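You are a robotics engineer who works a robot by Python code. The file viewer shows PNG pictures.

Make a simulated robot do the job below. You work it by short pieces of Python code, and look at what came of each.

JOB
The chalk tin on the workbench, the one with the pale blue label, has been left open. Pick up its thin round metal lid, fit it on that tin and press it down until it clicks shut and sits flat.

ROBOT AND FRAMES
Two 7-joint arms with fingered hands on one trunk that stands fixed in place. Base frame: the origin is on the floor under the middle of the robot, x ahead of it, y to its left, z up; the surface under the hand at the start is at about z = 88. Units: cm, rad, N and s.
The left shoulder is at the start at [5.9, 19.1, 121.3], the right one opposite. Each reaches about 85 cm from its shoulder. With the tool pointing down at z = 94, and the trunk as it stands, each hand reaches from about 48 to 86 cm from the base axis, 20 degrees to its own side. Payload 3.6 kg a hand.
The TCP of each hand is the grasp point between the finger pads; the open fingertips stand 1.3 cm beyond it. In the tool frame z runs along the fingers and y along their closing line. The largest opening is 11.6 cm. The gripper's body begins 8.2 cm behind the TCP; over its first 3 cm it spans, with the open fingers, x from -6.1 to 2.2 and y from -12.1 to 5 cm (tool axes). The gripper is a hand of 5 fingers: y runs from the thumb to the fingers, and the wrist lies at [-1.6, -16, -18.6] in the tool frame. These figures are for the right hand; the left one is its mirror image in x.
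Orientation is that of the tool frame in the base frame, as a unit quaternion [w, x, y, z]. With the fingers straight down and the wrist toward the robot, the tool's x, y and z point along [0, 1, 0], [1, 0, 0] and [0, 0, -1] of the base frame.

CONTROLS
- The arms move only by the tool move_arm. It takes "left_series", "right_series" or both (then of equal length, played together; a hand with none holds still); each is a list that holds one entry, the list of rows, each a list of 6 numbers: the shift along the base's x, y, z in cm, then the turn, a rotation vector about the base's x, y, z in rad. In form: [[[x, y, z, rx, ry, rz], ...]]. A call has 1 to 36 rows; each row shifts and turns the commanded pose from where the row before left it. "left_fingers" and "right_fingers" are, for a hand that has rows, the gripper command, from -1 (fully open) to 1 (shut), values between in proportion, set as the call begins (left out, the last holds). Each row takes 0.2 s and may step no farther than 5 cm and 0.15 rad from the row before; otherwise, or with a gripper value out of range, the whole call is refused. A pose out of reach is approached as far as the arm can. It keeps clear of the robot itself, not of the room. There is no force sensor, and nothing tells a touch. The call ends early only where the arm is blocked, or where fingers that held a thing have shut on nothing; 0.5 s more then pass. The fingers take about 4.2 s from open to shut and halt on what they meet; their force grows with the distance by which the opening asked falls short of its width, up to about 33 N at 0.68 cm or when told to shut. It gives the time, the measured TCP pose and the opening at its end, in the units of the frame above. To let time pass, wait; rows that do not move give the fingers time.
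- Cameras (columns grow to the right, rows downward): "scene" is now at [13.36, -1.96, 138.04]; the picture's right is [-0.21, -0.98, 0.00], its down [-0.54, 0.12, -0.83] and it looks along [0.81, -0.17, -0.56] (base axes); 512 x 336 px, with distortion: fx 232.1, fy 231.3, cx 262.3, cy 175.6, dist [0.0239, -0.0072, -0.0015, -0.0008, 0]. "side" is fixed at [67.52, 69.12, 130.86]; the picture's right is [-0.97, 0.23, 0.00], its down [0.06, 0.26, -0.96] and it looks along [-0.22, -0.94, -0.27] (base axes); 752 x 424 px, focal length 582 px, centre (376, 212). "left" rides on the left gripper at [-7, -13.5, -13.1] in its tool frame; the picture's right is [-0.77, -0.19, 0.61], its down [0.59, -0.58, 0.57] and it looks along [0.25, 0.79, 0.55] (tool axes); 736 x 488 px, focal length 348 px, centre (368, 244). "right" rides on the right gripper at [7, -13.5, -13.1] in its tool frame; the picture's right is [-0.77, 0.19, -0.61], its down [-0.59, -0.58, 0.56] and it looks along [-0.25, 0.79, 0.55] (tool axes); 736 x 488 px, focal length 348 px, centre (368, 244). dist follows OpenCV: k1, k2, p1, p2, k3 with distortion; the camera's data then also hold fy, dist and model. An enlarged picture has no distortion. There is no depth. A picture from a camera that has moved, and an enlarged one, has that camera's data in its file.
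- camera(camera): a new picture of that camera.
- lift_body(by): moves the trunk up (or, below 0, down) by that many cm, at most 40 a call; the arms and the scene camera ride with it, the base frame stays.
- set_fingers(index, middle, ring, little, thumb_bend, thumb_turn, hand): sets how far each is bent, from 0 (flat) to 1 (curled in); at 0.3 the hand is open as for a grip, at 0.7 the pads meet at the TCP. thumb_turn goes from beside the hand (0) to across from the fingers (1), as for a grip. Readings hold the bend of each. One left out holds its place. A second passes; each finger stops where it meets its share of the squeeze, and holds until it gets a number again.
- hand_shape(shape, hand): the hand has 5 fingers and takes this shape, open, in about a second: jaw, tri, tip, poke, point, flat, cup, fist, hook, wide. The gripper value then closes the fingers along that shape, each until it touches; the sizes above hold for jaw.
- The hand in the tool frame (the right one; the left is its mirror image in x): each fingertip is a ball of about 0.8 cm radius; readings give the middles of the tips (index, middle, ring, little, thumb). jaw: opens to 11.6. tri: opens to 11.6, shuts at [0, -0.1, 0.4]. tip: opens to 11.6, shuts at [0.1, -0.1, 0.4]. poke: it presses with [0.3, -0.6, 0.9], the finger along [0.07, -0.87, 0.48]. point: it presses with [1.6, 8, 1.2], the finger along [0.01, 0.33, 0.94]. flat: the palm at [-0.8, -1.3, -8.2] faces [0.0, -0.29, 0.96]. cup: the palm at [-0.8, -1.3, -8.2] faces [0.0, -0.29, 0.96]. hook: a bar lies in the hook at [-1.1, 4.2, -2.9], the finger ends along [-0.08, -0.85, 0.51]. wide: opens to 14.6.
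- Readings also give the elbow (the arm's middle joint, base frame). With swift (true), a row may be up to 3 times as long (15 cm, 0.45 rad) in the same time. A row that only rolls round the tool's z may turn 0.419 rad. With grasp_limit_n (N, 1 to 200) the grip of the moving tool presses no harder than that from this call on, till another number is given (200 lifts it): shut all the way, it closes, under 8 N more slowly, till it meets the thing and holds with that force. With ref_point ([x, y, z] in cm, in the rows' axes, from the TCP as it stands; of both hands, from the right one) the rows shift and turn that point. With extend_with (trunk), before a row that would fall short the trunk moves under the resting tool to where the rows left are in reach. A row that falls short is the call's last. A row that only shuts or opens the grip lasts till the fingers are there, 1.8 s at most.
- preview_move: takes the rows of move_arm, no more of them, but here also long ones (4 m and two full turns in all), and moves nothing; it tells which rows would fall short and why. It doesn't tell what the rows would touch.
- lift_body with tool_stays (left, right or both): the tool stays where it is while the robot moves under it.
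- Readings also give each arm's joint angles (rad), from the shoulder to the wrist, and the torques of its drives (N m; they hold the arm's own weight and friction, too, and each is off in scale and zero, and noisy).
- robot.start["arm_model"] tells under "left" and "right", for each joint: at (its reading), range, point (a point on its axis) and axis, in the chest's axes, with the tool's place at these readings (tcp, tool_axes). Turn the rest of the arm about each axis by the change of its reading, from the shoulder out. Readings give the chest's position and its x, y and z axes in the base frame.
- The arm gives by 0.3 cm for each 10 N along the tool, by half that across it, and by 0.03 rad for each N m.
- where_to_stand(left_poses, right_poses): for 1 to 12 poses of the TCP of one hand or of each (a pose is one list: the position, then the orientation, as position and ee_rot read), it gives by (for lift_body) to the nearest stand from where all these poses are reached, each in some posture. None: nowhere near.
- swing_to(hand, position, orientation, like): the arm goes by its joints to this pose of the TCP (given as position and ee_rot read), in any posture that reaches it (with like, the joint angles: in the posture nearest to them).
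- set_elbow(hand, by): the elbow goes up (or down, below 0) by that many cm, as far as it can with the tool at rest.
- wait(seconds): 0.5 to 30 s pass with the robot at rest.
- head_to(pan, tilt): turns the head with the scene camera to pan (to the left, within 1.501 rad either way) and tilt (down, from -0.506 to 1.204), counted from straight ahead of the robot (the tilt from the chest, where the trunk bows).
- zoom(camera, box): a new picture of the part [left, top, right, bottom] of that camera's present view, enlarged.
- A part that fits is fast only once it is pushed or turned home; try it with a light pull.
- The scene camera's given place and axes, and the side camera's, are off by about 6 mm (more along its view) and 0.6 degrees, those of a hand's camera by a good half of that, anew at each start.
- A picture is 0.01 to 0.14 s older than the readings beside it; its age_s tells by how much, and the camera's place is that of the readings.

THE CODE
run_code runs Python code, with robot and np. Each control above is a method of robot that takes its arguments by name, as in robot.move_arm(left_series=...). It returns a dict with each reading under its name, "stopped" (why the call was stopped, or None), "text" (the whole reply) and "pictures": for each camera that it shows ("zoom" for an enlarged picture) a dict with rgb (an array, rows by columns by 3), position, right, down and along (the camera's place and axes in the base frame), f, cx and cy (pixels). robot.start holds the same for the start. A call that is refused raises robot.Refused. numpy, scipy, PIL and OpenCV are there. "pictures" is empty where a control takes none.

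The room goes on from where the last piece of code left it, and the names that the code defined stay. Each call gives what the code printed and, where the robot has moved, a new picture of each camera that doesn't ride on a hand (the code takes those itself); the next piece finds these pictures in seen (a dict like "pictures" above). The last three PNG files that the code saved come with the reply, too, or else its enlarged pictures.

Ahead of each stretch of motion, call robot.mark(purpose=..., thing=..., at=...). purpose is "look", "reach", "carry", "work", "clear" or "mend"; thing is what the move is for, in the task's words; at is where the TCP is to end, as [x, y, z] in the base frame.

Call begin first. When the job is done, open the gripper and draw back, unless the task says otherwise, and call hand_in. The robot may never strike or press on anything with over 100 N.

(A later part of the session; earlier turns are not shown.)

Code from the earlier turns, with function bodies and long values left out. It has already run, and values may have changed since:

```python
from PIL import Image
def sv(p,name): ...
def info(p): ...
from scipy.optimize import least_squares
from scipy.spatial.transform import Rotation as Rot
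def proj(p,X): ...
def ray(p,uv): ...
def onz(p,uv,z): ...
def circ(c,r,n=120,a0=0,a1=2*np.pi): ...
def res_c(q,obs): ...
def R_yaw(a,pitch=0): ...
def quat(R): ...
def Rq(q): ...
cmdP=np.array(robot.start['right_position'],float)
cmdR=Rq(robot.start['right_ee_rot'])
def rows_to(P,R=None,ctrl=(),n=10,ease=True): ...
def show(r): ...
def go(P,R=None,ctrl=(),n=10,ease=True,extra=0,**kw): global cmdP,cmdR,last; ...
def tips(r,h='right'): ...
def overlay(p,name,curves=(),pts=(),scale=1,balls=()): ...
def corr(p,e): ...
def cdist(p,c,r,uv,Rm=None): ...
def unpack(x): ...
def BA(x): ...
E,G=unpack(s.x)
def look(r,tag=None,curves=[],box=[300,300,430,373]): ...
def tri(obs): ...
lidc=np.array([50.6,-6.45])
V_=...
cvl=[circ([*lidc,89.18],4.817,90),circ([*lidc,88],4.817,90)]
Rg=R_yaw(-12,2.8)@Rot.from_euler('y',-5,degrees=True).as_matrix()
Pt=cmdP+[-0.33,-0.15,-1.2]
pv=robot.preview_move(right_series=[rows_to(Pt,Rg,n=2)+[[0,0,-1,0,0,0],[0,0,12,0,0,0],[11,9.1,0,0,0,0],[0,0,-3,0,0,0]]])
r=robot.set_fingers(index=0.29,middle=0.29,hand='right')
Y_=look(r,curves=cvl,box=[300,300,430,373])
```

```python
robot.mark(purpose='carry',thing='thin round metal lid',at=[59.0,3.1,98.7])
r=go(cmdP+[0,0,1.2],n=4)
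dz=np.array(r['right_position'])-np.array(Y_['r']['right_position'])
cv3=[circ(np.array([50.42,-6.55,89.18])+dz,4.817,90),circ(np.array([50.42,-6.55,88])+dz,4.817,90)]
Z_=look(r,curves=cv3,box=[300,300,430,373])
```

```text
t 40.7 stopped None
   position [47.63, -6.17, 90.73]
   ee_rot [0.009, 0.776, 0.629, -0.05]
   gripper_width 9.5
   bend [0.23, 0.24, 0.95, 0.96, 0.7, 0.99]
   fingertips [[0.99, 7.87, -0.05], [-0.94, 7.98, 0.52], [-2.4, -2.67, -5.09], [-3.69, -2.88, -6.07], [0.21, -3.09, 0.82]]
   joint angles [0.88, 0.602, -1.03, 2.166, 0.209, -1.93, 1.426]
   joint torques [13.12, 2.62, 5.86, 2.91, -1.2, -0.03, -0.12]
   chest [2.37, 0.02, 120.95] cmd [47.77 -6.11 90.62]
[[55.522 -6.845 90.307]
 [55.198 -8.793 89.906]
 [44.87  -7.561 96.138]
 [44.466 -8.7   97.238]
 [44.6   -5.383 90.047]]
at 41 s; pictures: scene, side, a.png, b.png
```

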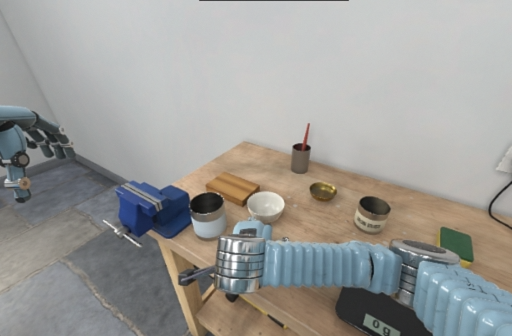

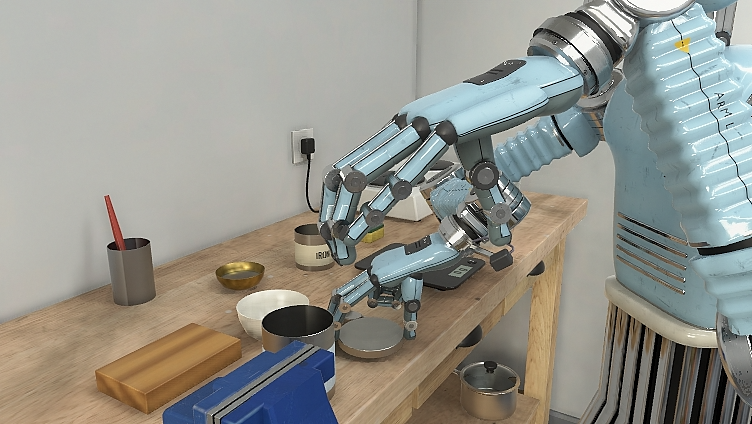

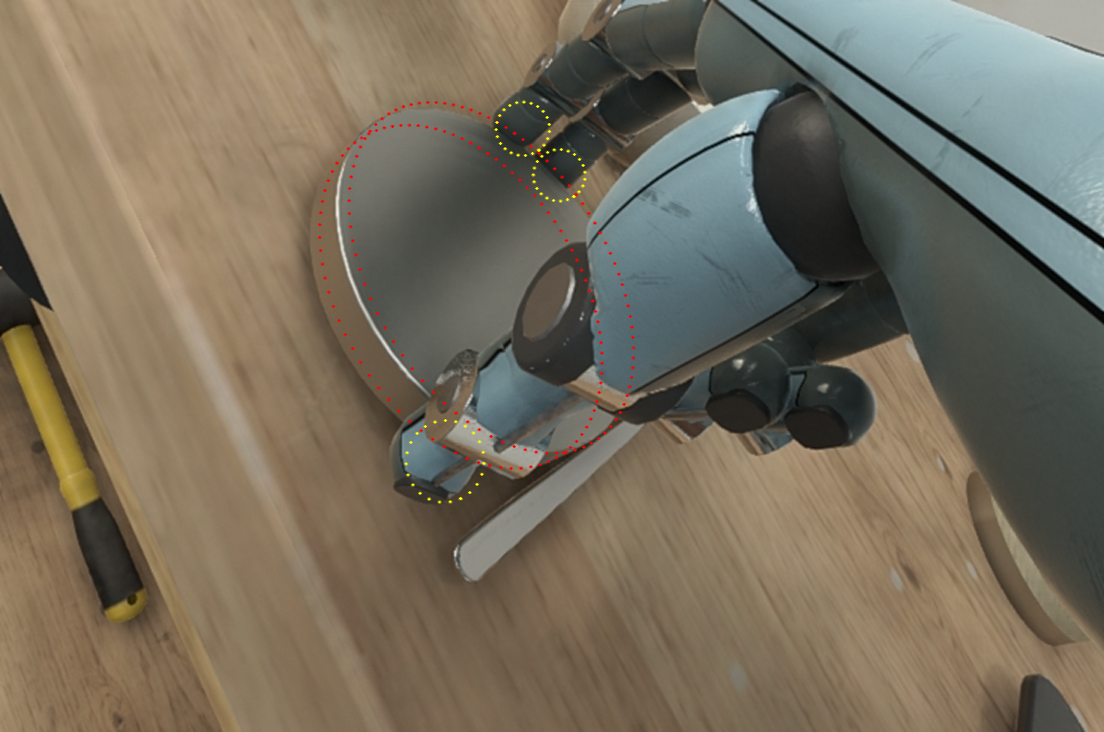

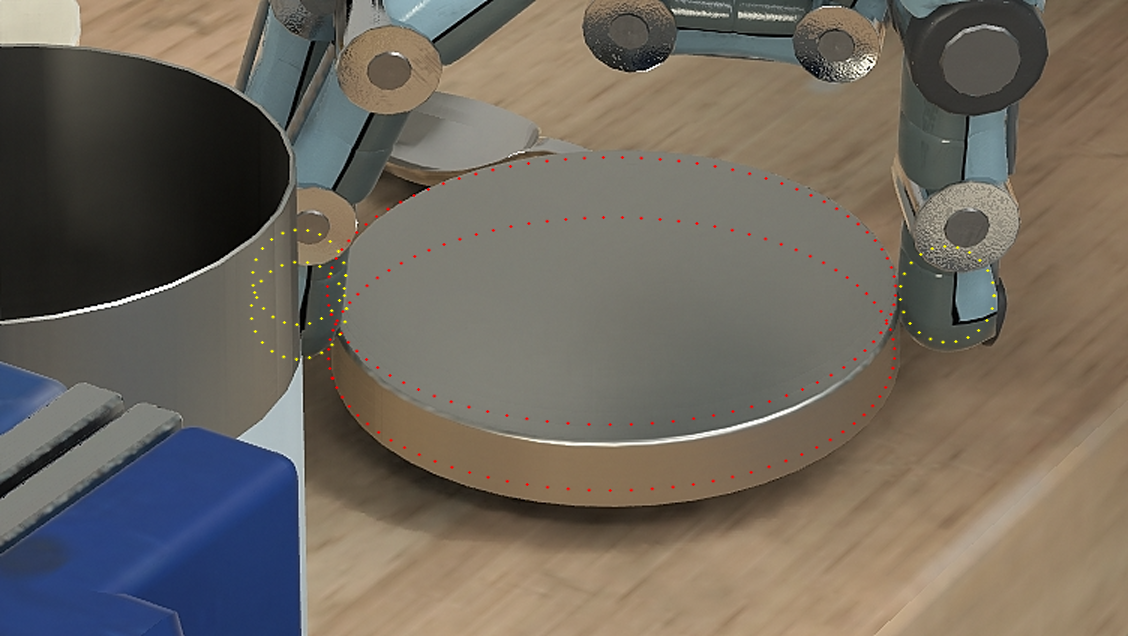

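```python
def lidfit(obs,q0):
    def f(q):
        Rm=Rot.from_rotvec([q[3],q[4],0]).as_matrix(); out=[]
        for p,k,uv in obs:
            c=q[:3] if k=='t' else q[:3]-1.18*Rm[:,2]
            out+=list(cdist(p,c,4.817,uv,Rm))
        return np.array(out)
    t=least_squares(f,q0); print('lid',t.x[:3],'tilt deg',np.degrees(t.x[3:]),'rms',np.std(t.fun).round(3)); return t.x
pr,ps=corr(Z_['right'],E['right']),corr(Z_['sd'],E['side'])
q=lidfit([(pr,'t',np.array([(337,205),(350,152),(385,118),(425,109),(480,121),(530,155),(575,198),(347,270),(375,330),(410,378),(600,432)])/1.5),
(pr,'b',np.array([(311,235),(322,300),(355,365),(390,408)])/1.5),
(ps,'t',np.array([(899,295),(630,150),(450,180),(800,183),(336,305),(400,393),(500,433),(610,443),(740,426),(850,372)])/1.5),
(ps,'b',np.array([(360,422),(450,480),(605,507),(750,486),(860,422)])/1.5)],[50.2,-6.5,90.3,0,0])
def inhand(q,r):
    Rh=Rq(r['right_ee_rot']); Rm=Rot.from_rotvec([q[3],q[4],0]).as_matrix()
    return Rh.T@(q[:3]-r['right_position']),Rh.T@Rm[:,2]
cl,nl=inhand(q,Z_['r']); print(cl,nl)
def level(R,nl):
    n=R@nl; v=np.cross(n,[0,0,1.]); return Rot.from_rotvec(v/np.linalg.norm(v)*np.arcsin(np.linalg.norm(v))).as_matrix()@R
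Rc=level(Rot.from_euler('z',14,degrees=True).as_matrix()@cmdR,nl); print(Rc)
tinc=G['tin'][0].copy()
Pc=np.r_[tinc[:2],100.4]-Rc@cl; print(Pc)
ctrl=[cmdP+[0.5,0,11],Pc+[-2,-1.7,5]]
rows=rows_to(Pc,Rc,ctrl,n=16)
p=cmdP.copy();R=cmdR.copy()
for w in rows:
    p+=w[:3];R=Rot.from_rotvec(w[3:]).as_matrix()@R; c=p+R@cl; print(c.round(1),'gap',round(np.linalg.norm(c[:2]-tinc[:2])-9.3,1),'above',round(c[2]-1.2-98,1))
print(robot.preview_move(right_series=[rows])['text'])
```

```text
lid [50.141 -6.381 90.295] tilt deg [-2.504  1.436] rms 0.042
[0.345 2.518 0.282] [-0.041 -0.034 -0.999]
[[-0.038  0.999 -0.032]
 [ 0.998  0.037 -0.042]
 [-0.041 -0.034 -0.999]]
[ 59.075   2.254 100.781]
[50.3 -6.3 90.6] gap 5.1 above -8.6
[50.4 -6.3 91.6] gap 5.0 above -7.6
[50.6 -6.1 93.1] gap 4.7 above -6.1
[51.1 -5.8 94.8] gap 4.2 above -4.4
[51.8 -5.2 96.7] gap 3.3 above -2.5
[52.8 -4.5 98.5] gap 2.0 above -0.7
[ 54.   -3.5 100.1] gap 0.5 above 0.9
[ 55.4  -2.5 101.3] gap -1.3 above 2.1
[ 56.8  -1.3 102.1] gap -3.1 above 2.9
[ 58.1  -0.3 102.4] gap -4.8 above 3.2
[ 59.3   0.7 102.4] gap -6.3 above 3.2
[ 60.2   1.5 102.1] gap -7.5 above 2.9
[ 60.9   2.  101.5] gap -8.3 above 2.3
[ 61.3   2.4 101. ] gap -8.9 above 1.8
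[ 61.5   2.6 100.6] gap -9.2 above 1.4
[ 61.6   2.7 100.4] gap -9.3 above 1.2
every row is in reach
right fingertips at the last pose, as now bent (base frame): [[66.9, 3.4, 100.6], [67.0, 1.5, 100.0], [56.6, -0.2, 106.1], [56.4, -1.4, 107.0], [55.9, 2.2, 100.1]]
at 41 s; pictures: scene, side
```

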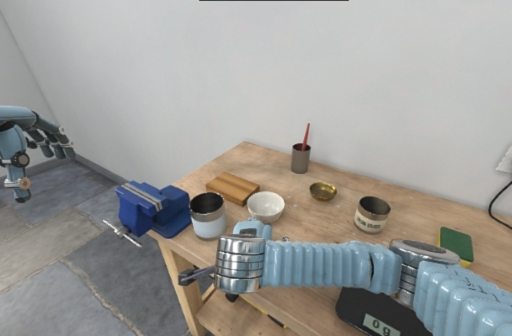

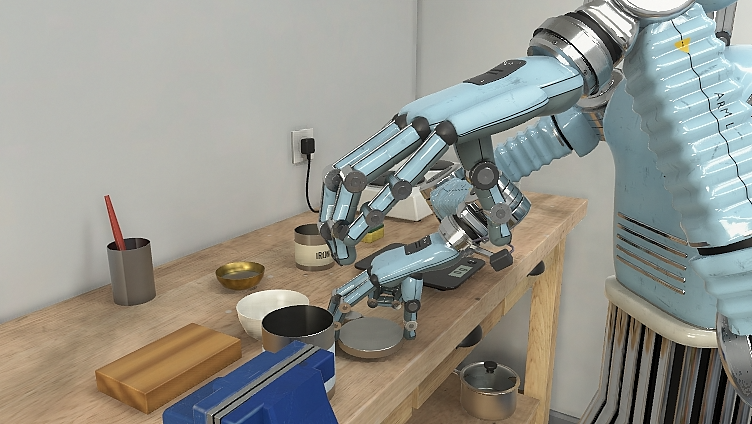

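```python
robot.mark(purpose='carry',thing='thin round metal lid',at=[59.1,2.25,98.6])
r=go(Pc,Rc,ctrl=[cmdP+[0.5,0,14.5],Pc+[-2.5,-2,4.5]],n=16)
def look2(r,curves=[]):
    X={'r':r,'right':robot.zoom(camera='right',box=[215,195,495,381])['pictures']['zoom'],'sd':robot.zoom(camera='side',box=[232,280,362,353])['pictures']['zoom'],
       'left':robot.zoom(camera='left',box=[530,120,736,257])['pictures']['zoom'],'scene':robot.zoom(camera='scene',box=[166,178,251,234])['pictures']['zoom']}
    overlay(corr(X['right'],E['right']),'a.png',curves,scale=1.5)
    overlay(corr(X['sd'],E['side']),'b.png',curves,scale=1.5)
    overlay(corr(X['left'],E['left']),'c.png',curves,scale=1.5)
    return X
def lidcurves(r):
    Rh=Rq(r['right_ee_rot']); c=r['right_position']+Rh@cl; n=Rh@nl; v=np.cross([0,0,1.],n); Rm=Rot.from_rotvec(v).as_matrix(); print('pred lid',c,np.degrees(v))
    return [circ([0,0,0],4.817,90)@Rm.T+c,circ([0,0,-1.18],4.817,90)@Rm.T+c,circ(*G['tin'],n=60)]
AA=look2(r,lidcurves(r))
```

```text
t 44.3 stopped None
   position [58.97, 2.22, 100.73]
   ee_rot [0.002, 0.695, 0.719, -0.029]
   gripper_width 9.5
   bend [0.23, 0.24, 0.95, 0.96, 0.7, 0.99]
   fingertips [[0.98, 7.82, -0.1], [-0.94, 7.98, 0.52], [-2.4, -2.67, -5.09], [-3.69, -2.88, -6.07], [0.21, -3.09, 0.82]]
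   joint angles [1.279, 0.559, -0.997, 1.784, 0.559, -1.604, 1.23]
   joint torques [17.52, 4.08, 7.19, 1.53, -1.33, 0.4, -0.04]
   chest [2.39, 0.03, 120.88] cmd [ 59.08   2.25 100.78]
pred lid [ 61.462   2.635 100.335] [-0.13   0.304  0.   ]
at 44 s; pictures: scene, side, a.png, b.png, c.png
```

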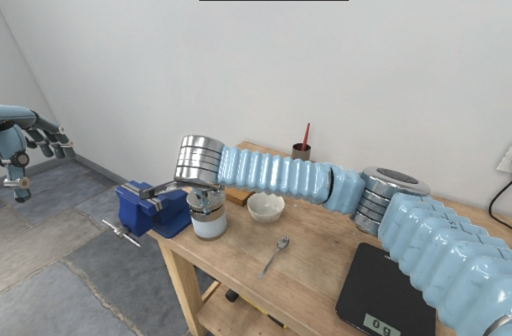

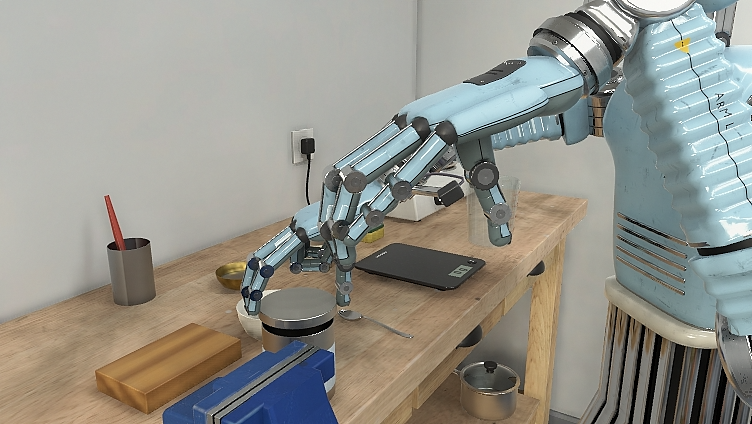

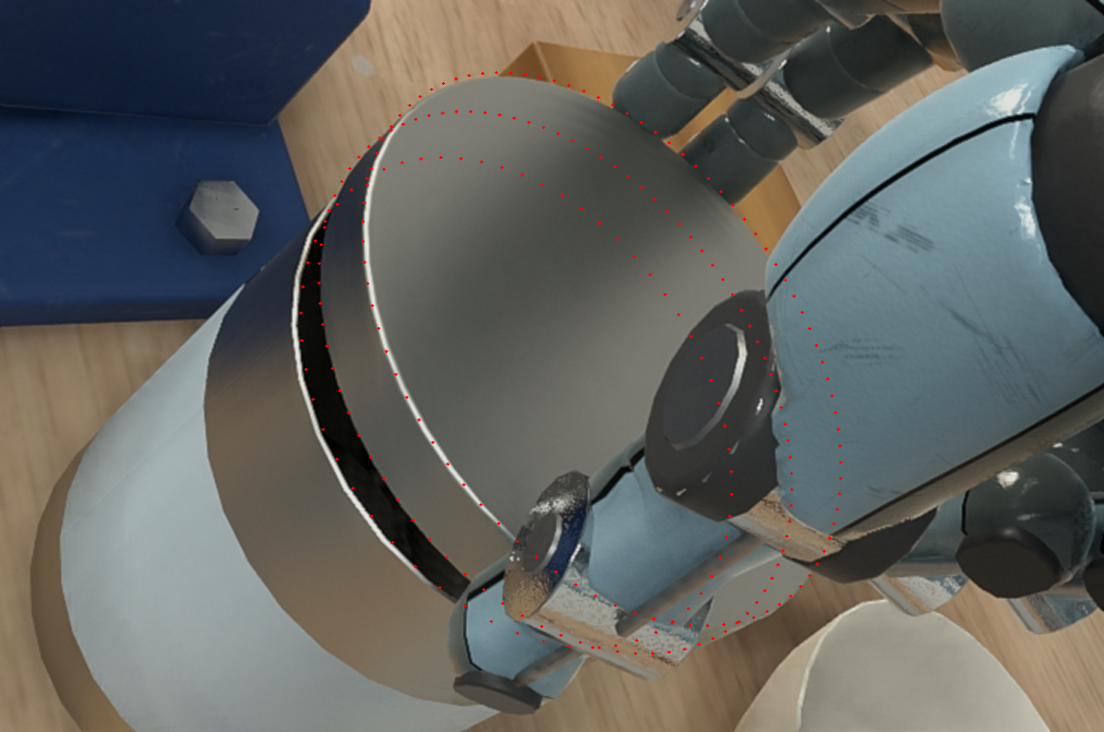

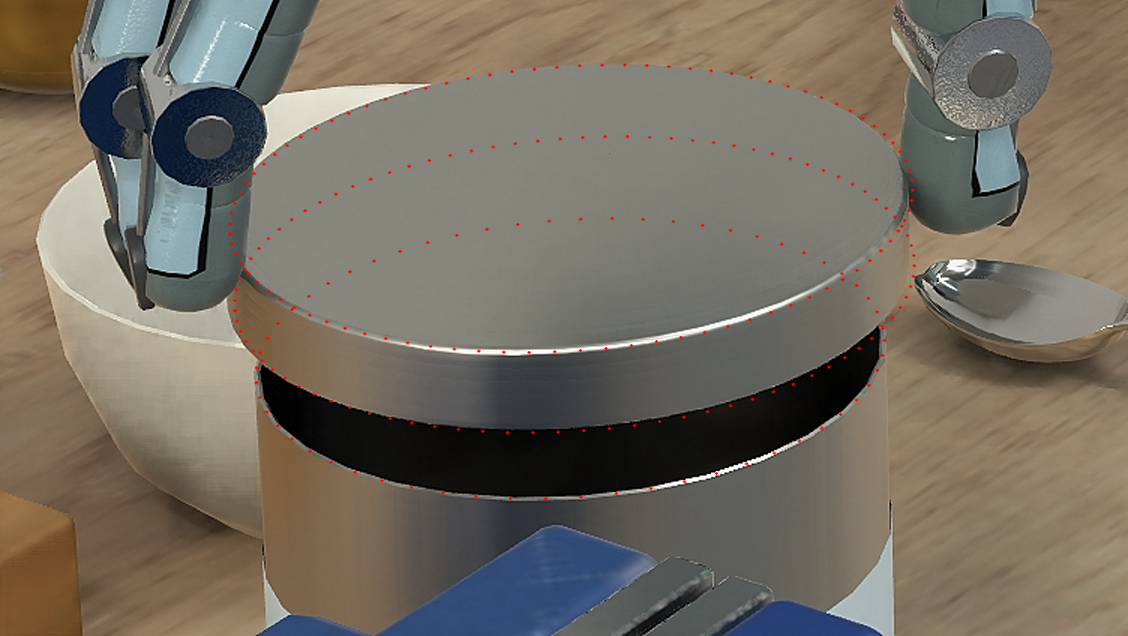

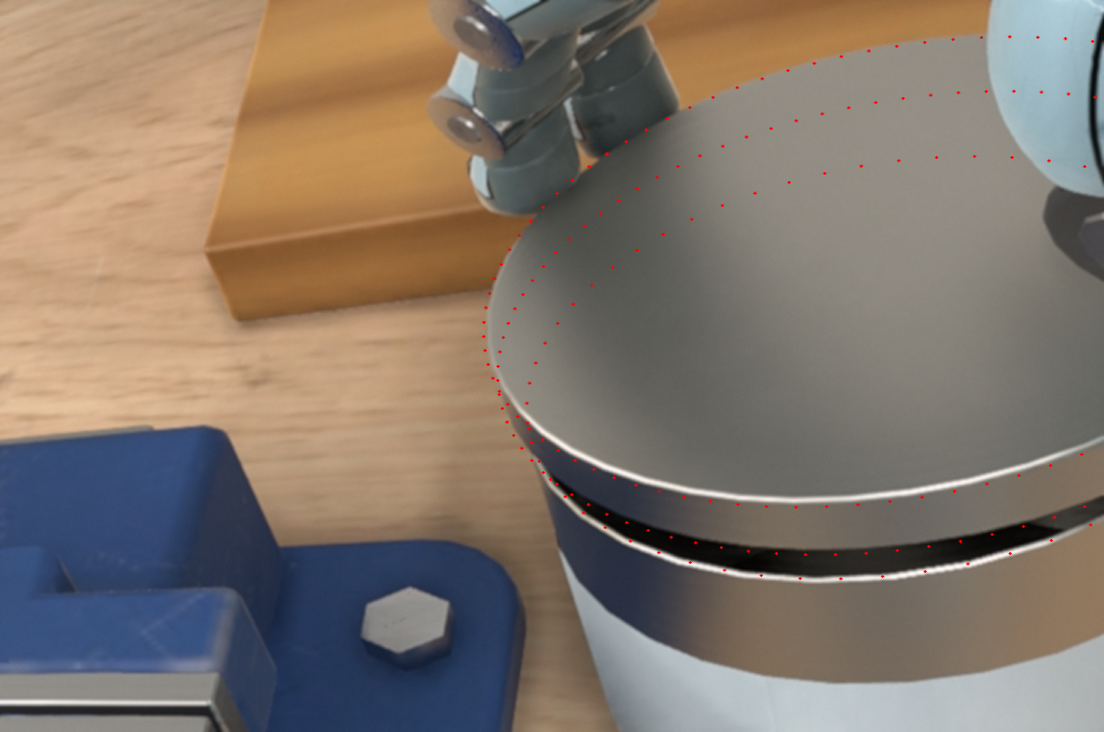

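```python
r=go(cmdP+[0.04,0.1,-1.75],ctrl=[cmdP+[0.04,0.12,-0.4]],n=6)
AB=look2(r,lidcurves(r))
```

```text
t 45.8 stopped None
   position [59.14, 2.22, 99.06]
   ee_rot [0.002, 0.695, 0.719, -0.029]
   gripper_width 9.5
   bend [0.23, 0.24, 0.95, 0.96, 0.7, 0.99]
   fingertips [[0.98, 7.82, -0.1], [-0.94, 7.98, 0.52], [-2.4, -2.67, -5.09], [-3.69, -2.88, -6.07], [0.21, -3.09, 0.82]]
   joint angles [1.253, 0.55, -1.014, 1.772, 0.525, -1.578, 1.237]
   joint torques [16.8, 4.63, 7.39, 1.78, -1.22, 0.42, -0.12]
   chest [2.4, 0.02, 120.88] cmd [59.12  2.35 99.03]
pred lid [61.632  2.635 98.665] [-0.13   0.304  0.   ]
at 46 s; pictures: scene, side, a.png, b.png, c.png
```

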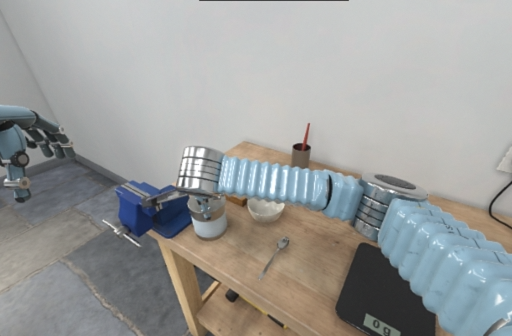

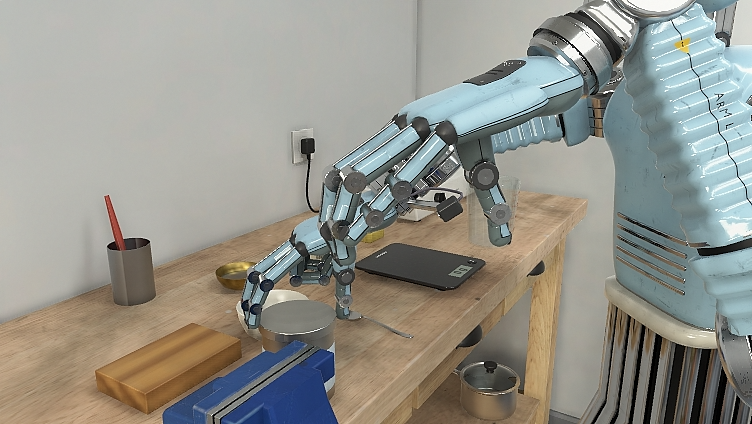

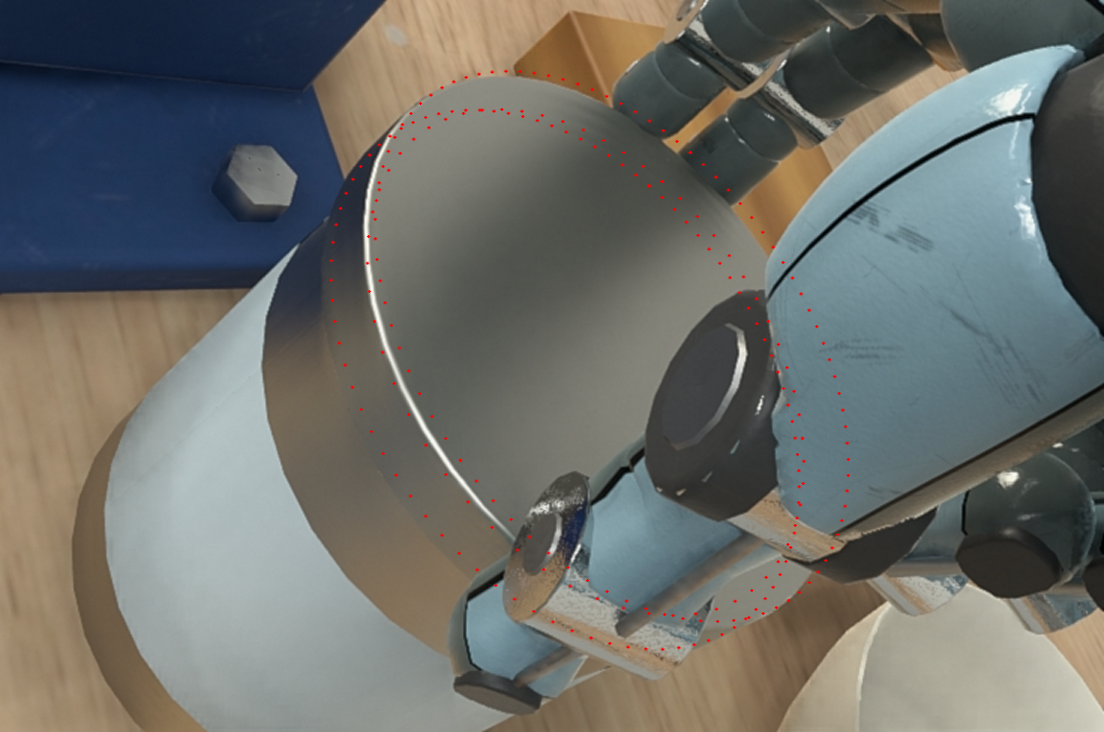

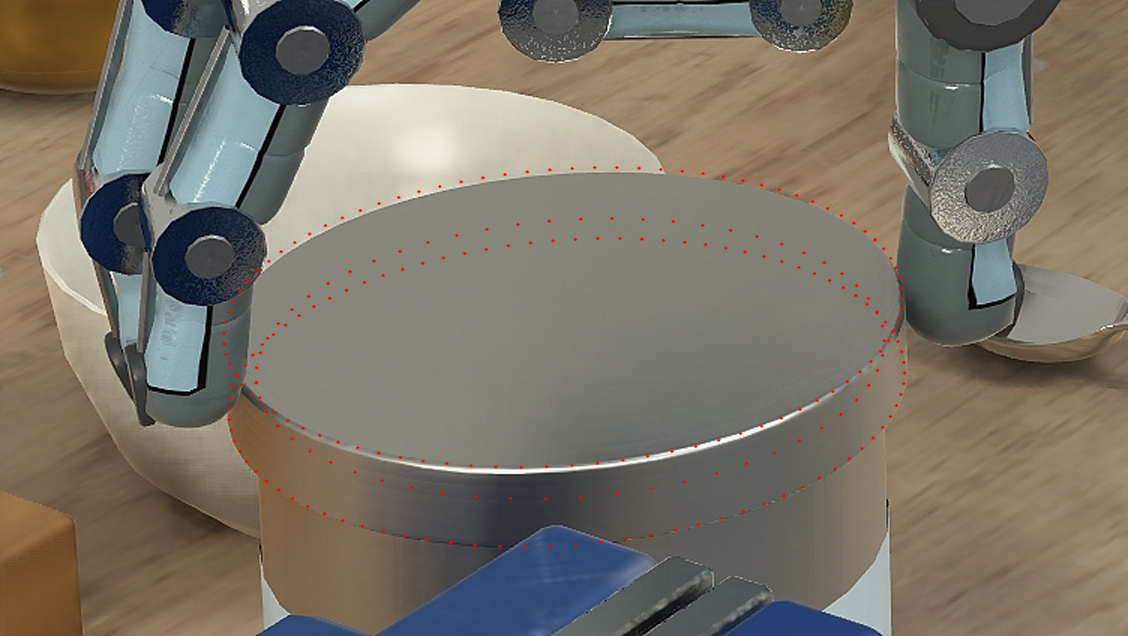

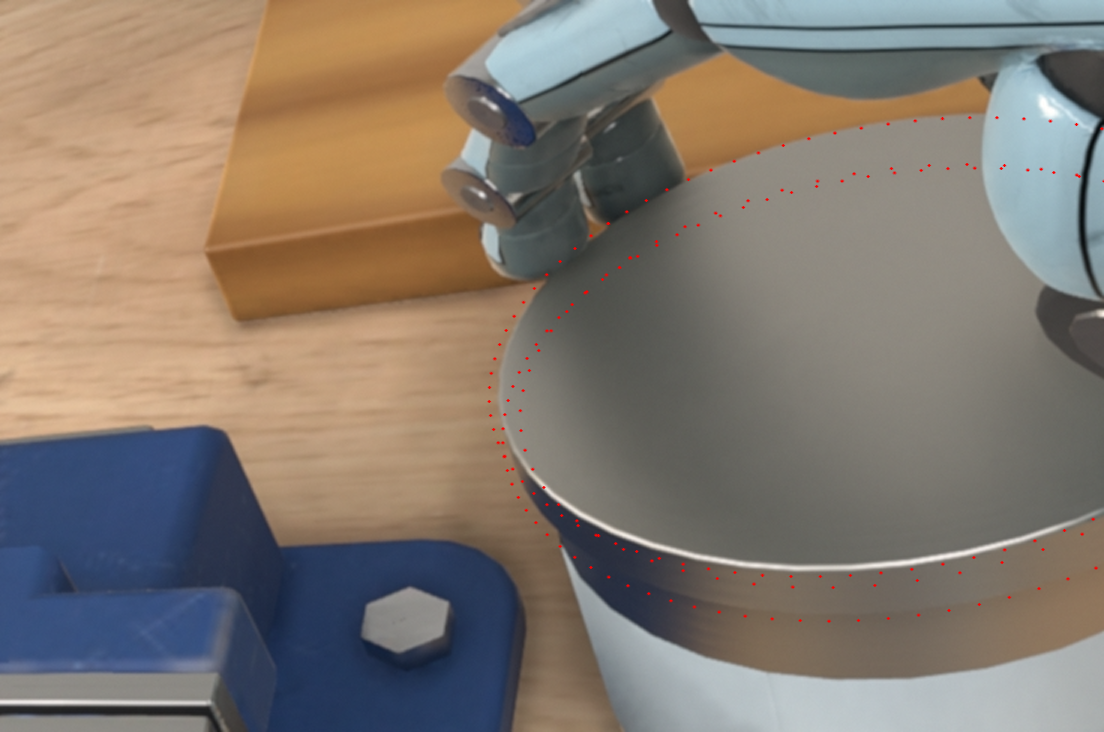

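```python
r=go(cmdP+[0,0.03,-0.55],n=3)
AC=look2(r,lidcurves(r))
```

```text
t 46.6 stopped None
   position [59.19, 2.33, 98.47]
   ee_rot [0.004, 0.695, 0.719, -0.027]
   gripper_width 9.5
   bend [0.23, 0.24, 0.95, 0.96, 0.7, 0.99]
   fingertips [[0.98, 7.82, -0.1], [-0.94, 7.98, 0.52], [-2.4, -2.67, -5.09], [-3.69, -2.88, -6.07], [0.21, -3.09, 0.82]]
   joint angles [1.246, 0.546, -1.019, 1.772, 0.517, -1.573, 1.241]
   joint torques [15.23, 3.41, 6.21, 1.64, -0.98, 0.3, -0.03]
   chest [2.37, 0.02, 120.88] cmd [59.12  2.38 98.48]
pred lid [61.684  2.746 98.089] [-0.125 -0.02   0.   ]
at 47 s; pictures: scene, side, a.png, b.png, c.png
```

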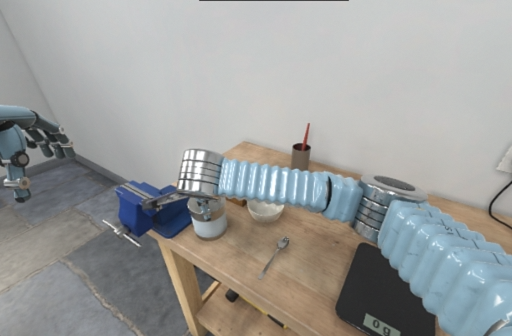

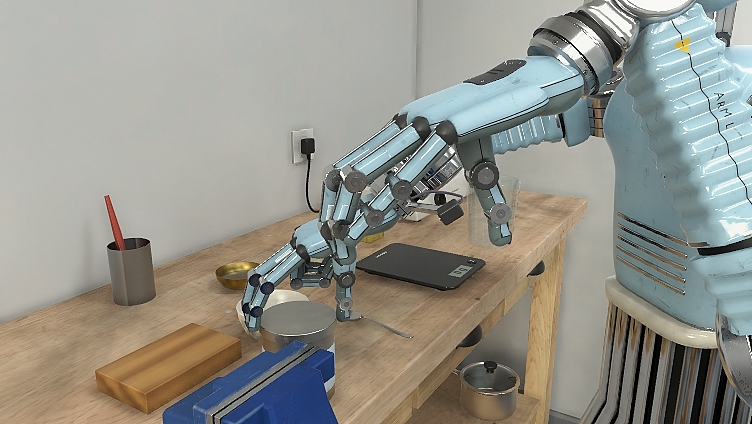

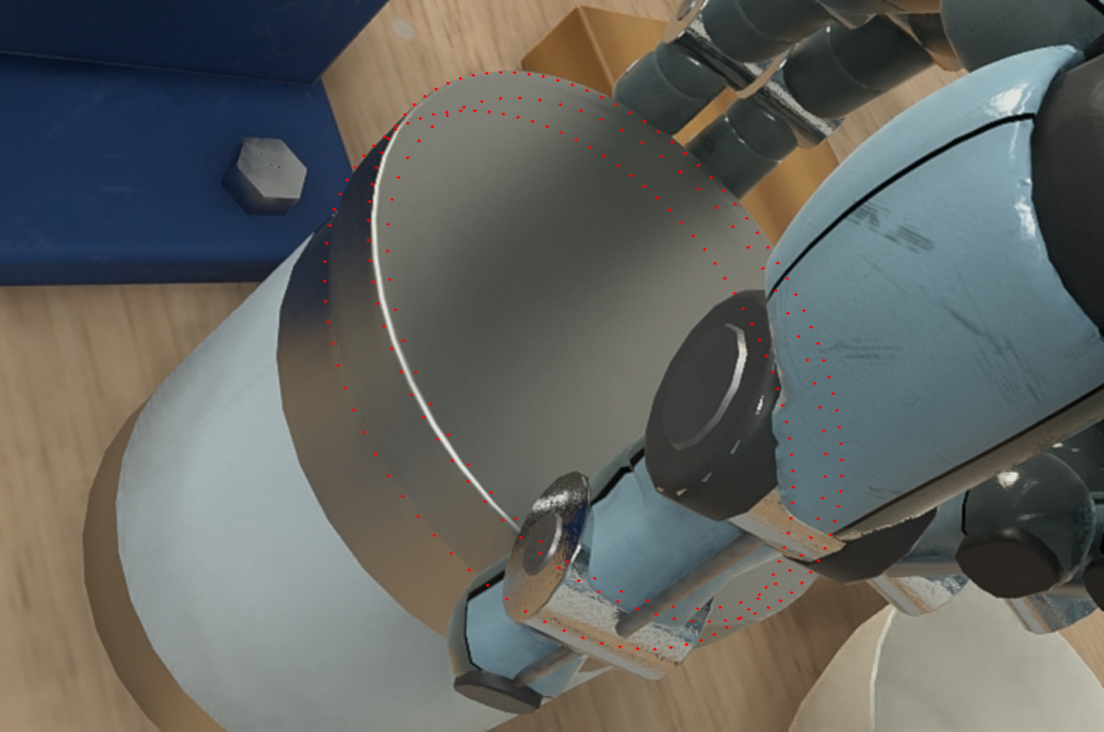

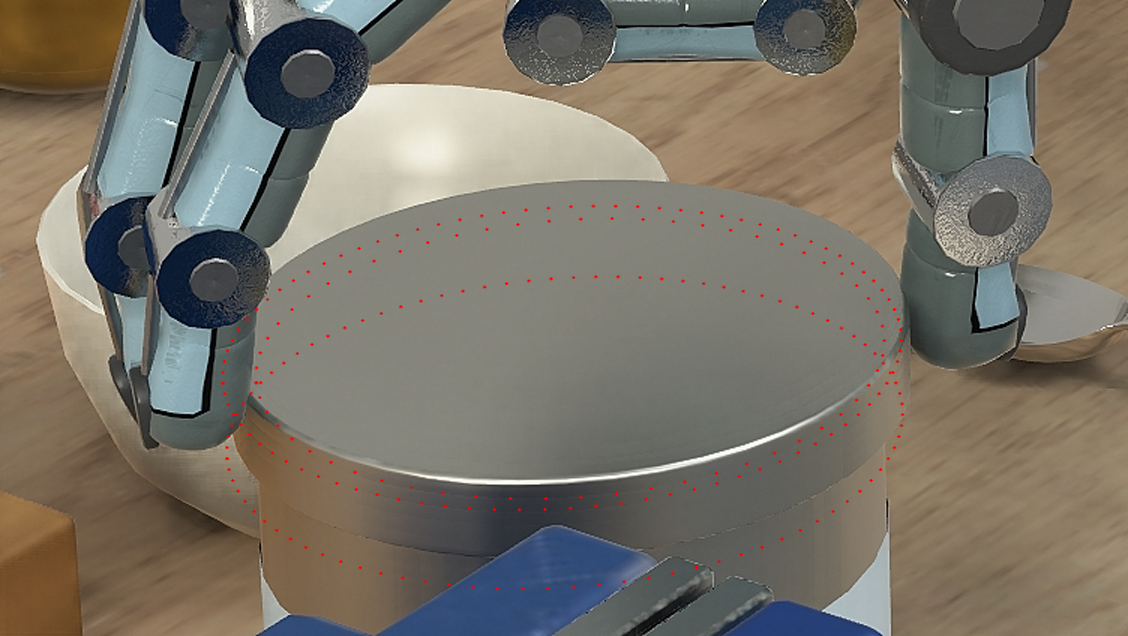

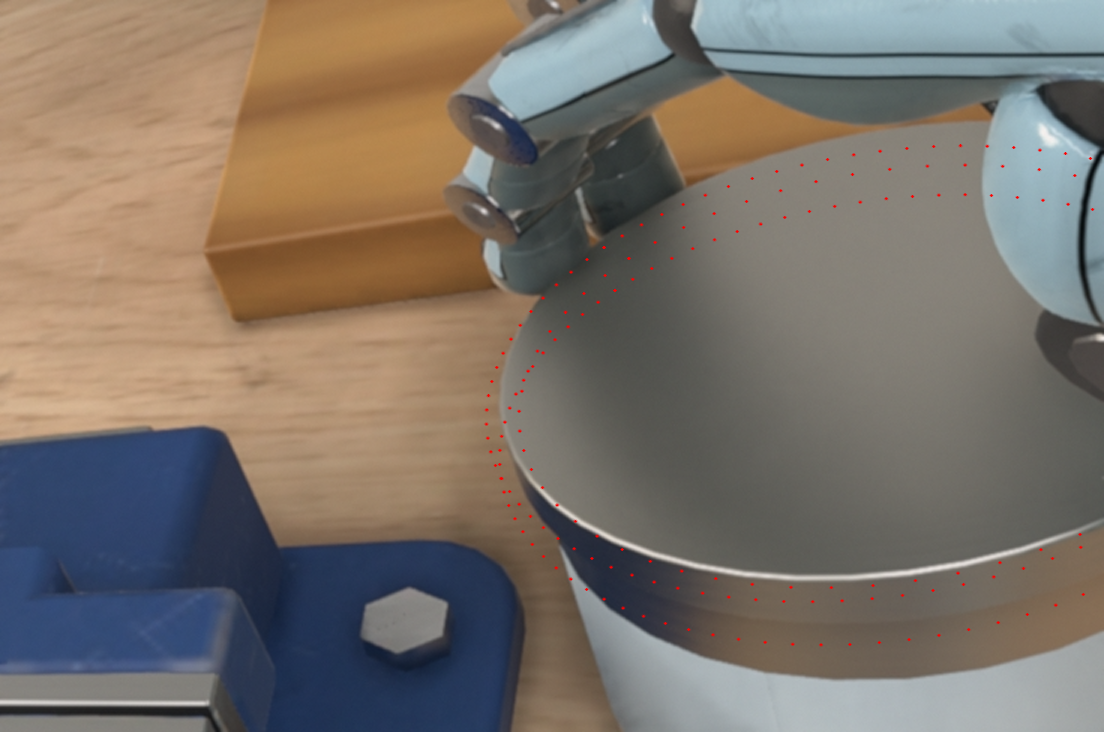

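```python
robot.mark(purpose='clear',thing='thin round metal lid',at=[59.1,2.4,100.9])
r=robot.set_fingers(index=0.195,middle=0.195,thumb_bend=0.49,hand='right'); show(r)
AD=look2(r,[circ([61.58,2.66,98.5],4.817,90)])
```

```text
t 47.9 stopped None
   position [59.0, 2.39, 98.41]
   ee_rot [0.002, 0.694, 0.719, -0.03]
   gripper_width 10.95
   bend [0.19, 0.19, 0.95, 0.96, 0.36, 0.99]
   fingertips [[1.07, 8.65, -0.59], [-0.99, 9.24, 0.01], [-2.4, -2.67, -5.09], [-3.69, -2.88, -6.07], [0.18, -3.8, 0.75]]
   joint angles [1.244, 0.546, -1.021, 1.768, 0.515, -1.571, 1.241]
   joint torques [17.19, 3.98, 7.09, 1.76, -1.25, 0.35, -0.07]
   chest [2.39, 0.02, 120.88] cmd [59.12  2.38 98.48]
at 48 s; pictures: scene, side, a.png, b.png, c.png
```

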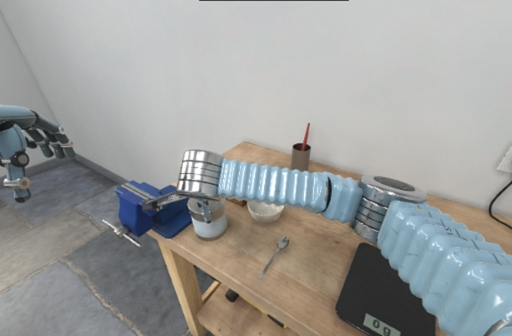

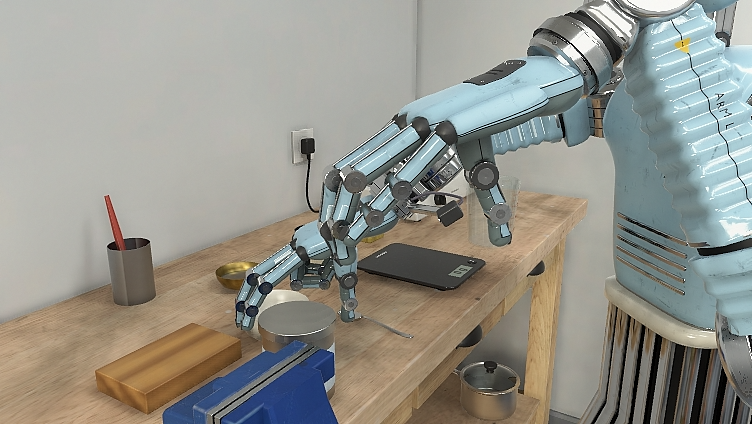

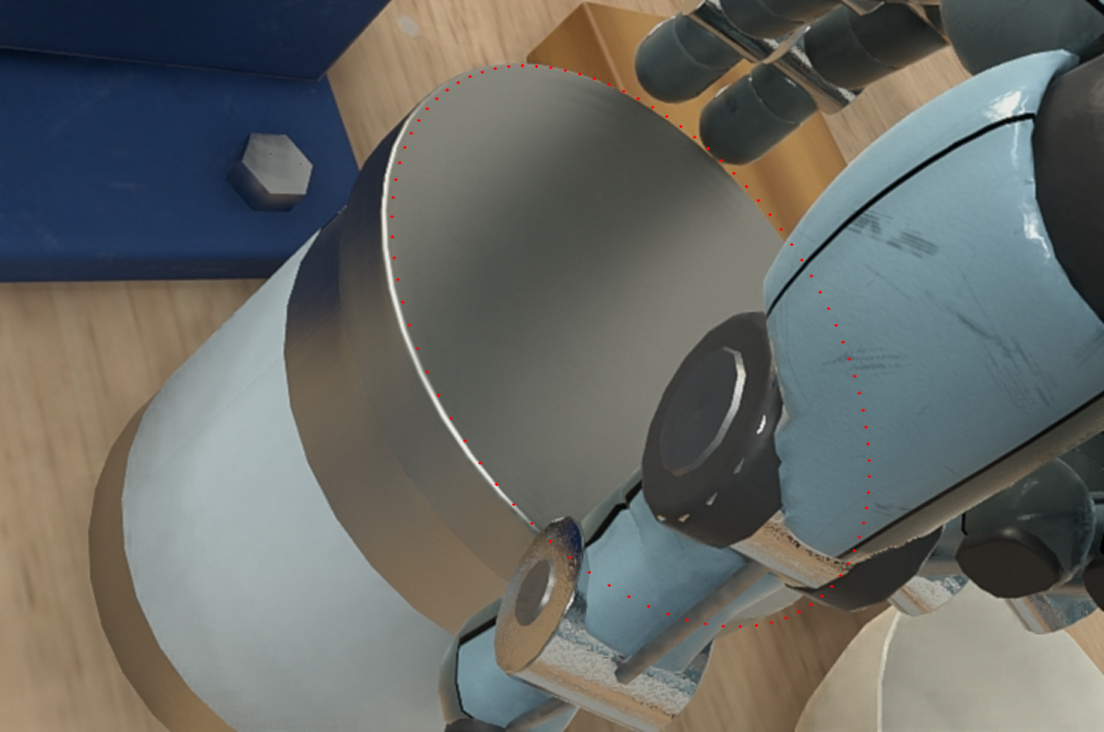

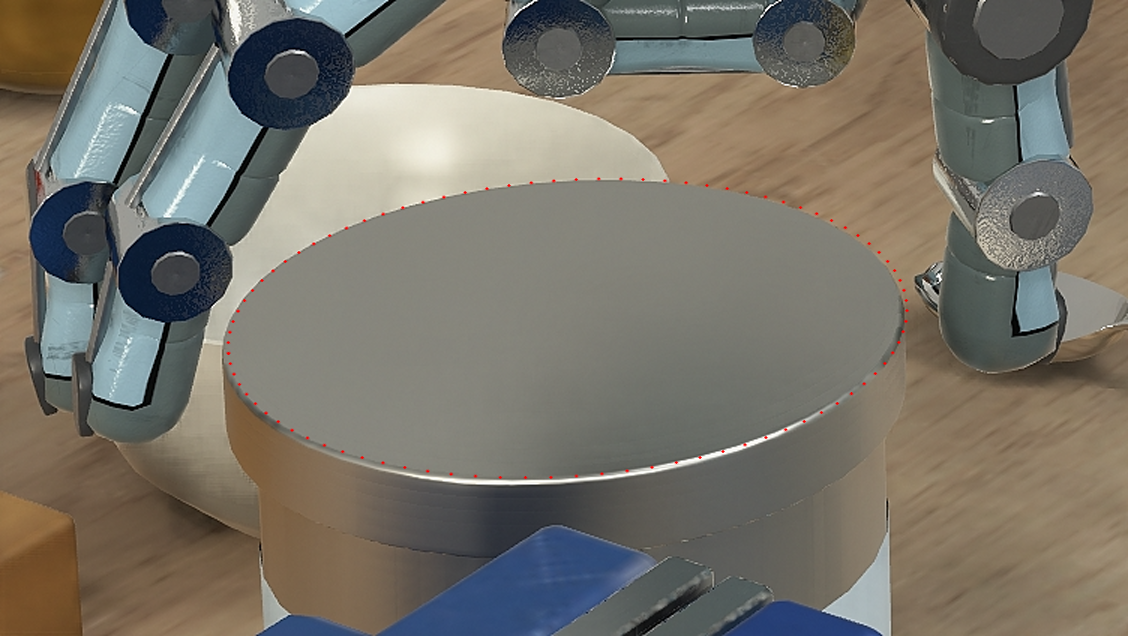

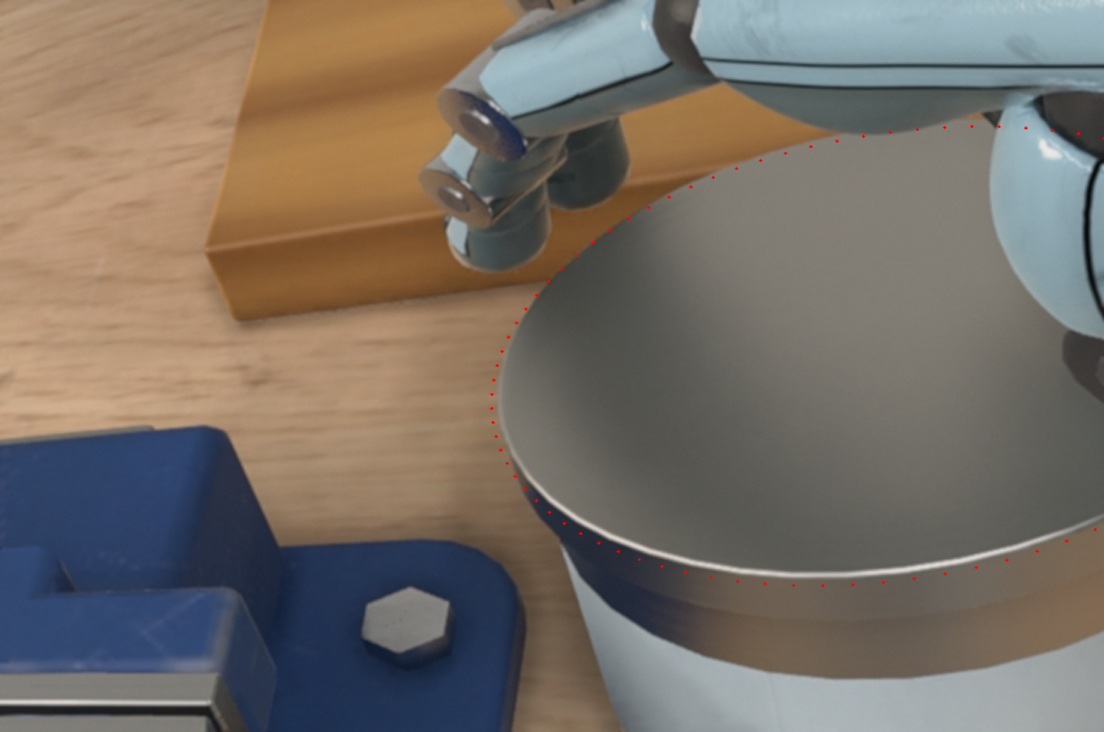

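```python
robot.mark(purpose='reach',thing='thin round metal lid',at=[61.6,2.7,100.3])
r=go([59.2,2.4,101.0],n=3)
Rp=R_yaw(4,0)
r=go([61.6,2.7,100.5],Rp,ctrl=[[61.2,2.65,101.3]],n=22,right_fingers=1,grasp_limit_n=20)
print(tips(r))
AE=look2(r,[circ([61.63,2.68,98.5],4.817,90),circ([61.63,2.68,98.5],0.15,12)])
```

```text
t 49.0 stopped None
   position [59.19, 2.46, 101.05]
   ee_rot [0.003, 0.695, 0.719, -0.028]
   gripper_width 10.73
   bend [0.19, 0.19, 0.95, 0.96, 0.36, 0.99]
   fingertips [[1.07, 8.65, -0.59], [-0.99, 9.24, 0.01], [-2.4, -2.67, -5.09], [-3.69, -2.88, -6.07], [0.12, -3.53, 0.81]]
   joint angles [1.29, 0.555, -1.002, 1.775, 0.564, -1.6, 1.234]
   joint torques [16.47, 3.97, 7.31, 1.23, -1.25, 0.37, -0.08]
   chest [2.37, 0.02, 120.98] cmd [ 59.2   2.4 101. ]
t 58.7 stopped None
   position [61.62, 2.72, 100.38]
   ee_rot [0.002, 0.68, 0.733, 0.0]
   gripper_width 0.51
   bend [0.72, 0.73, 0.96, 0.98, 0.65, 1.0]
   fingertips [[0.81, 0.01, 0.28], [-0.97, -0.16, 0.2], [-2.63, -2.79, -5.38], [-3.67, -2.92, -6.3], [-0.01, -1.06, 0.23]]
   joint angles [1.262, 0.564, -0.993, 1.714, 0.531, -1.468, 1.19]
   joint torques [17.07, 4.77, 7.32, 1.64, -1.17, 0.47, -0.07]
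   chest [2.37, 0.03, 120.98] cmd [ 61.6   2.7 100.5]
[[ 61.57    3.528 100.098]
 [ 61.534   1.74  100.182]
 [ 59.019  -0.097 105.76 ]
 [ 58.965  -1.141 106.683]
 [ 60.564   2.63  100.147]]
at 59 s; pictures: scene, side, a.png, b.png, c.png
```

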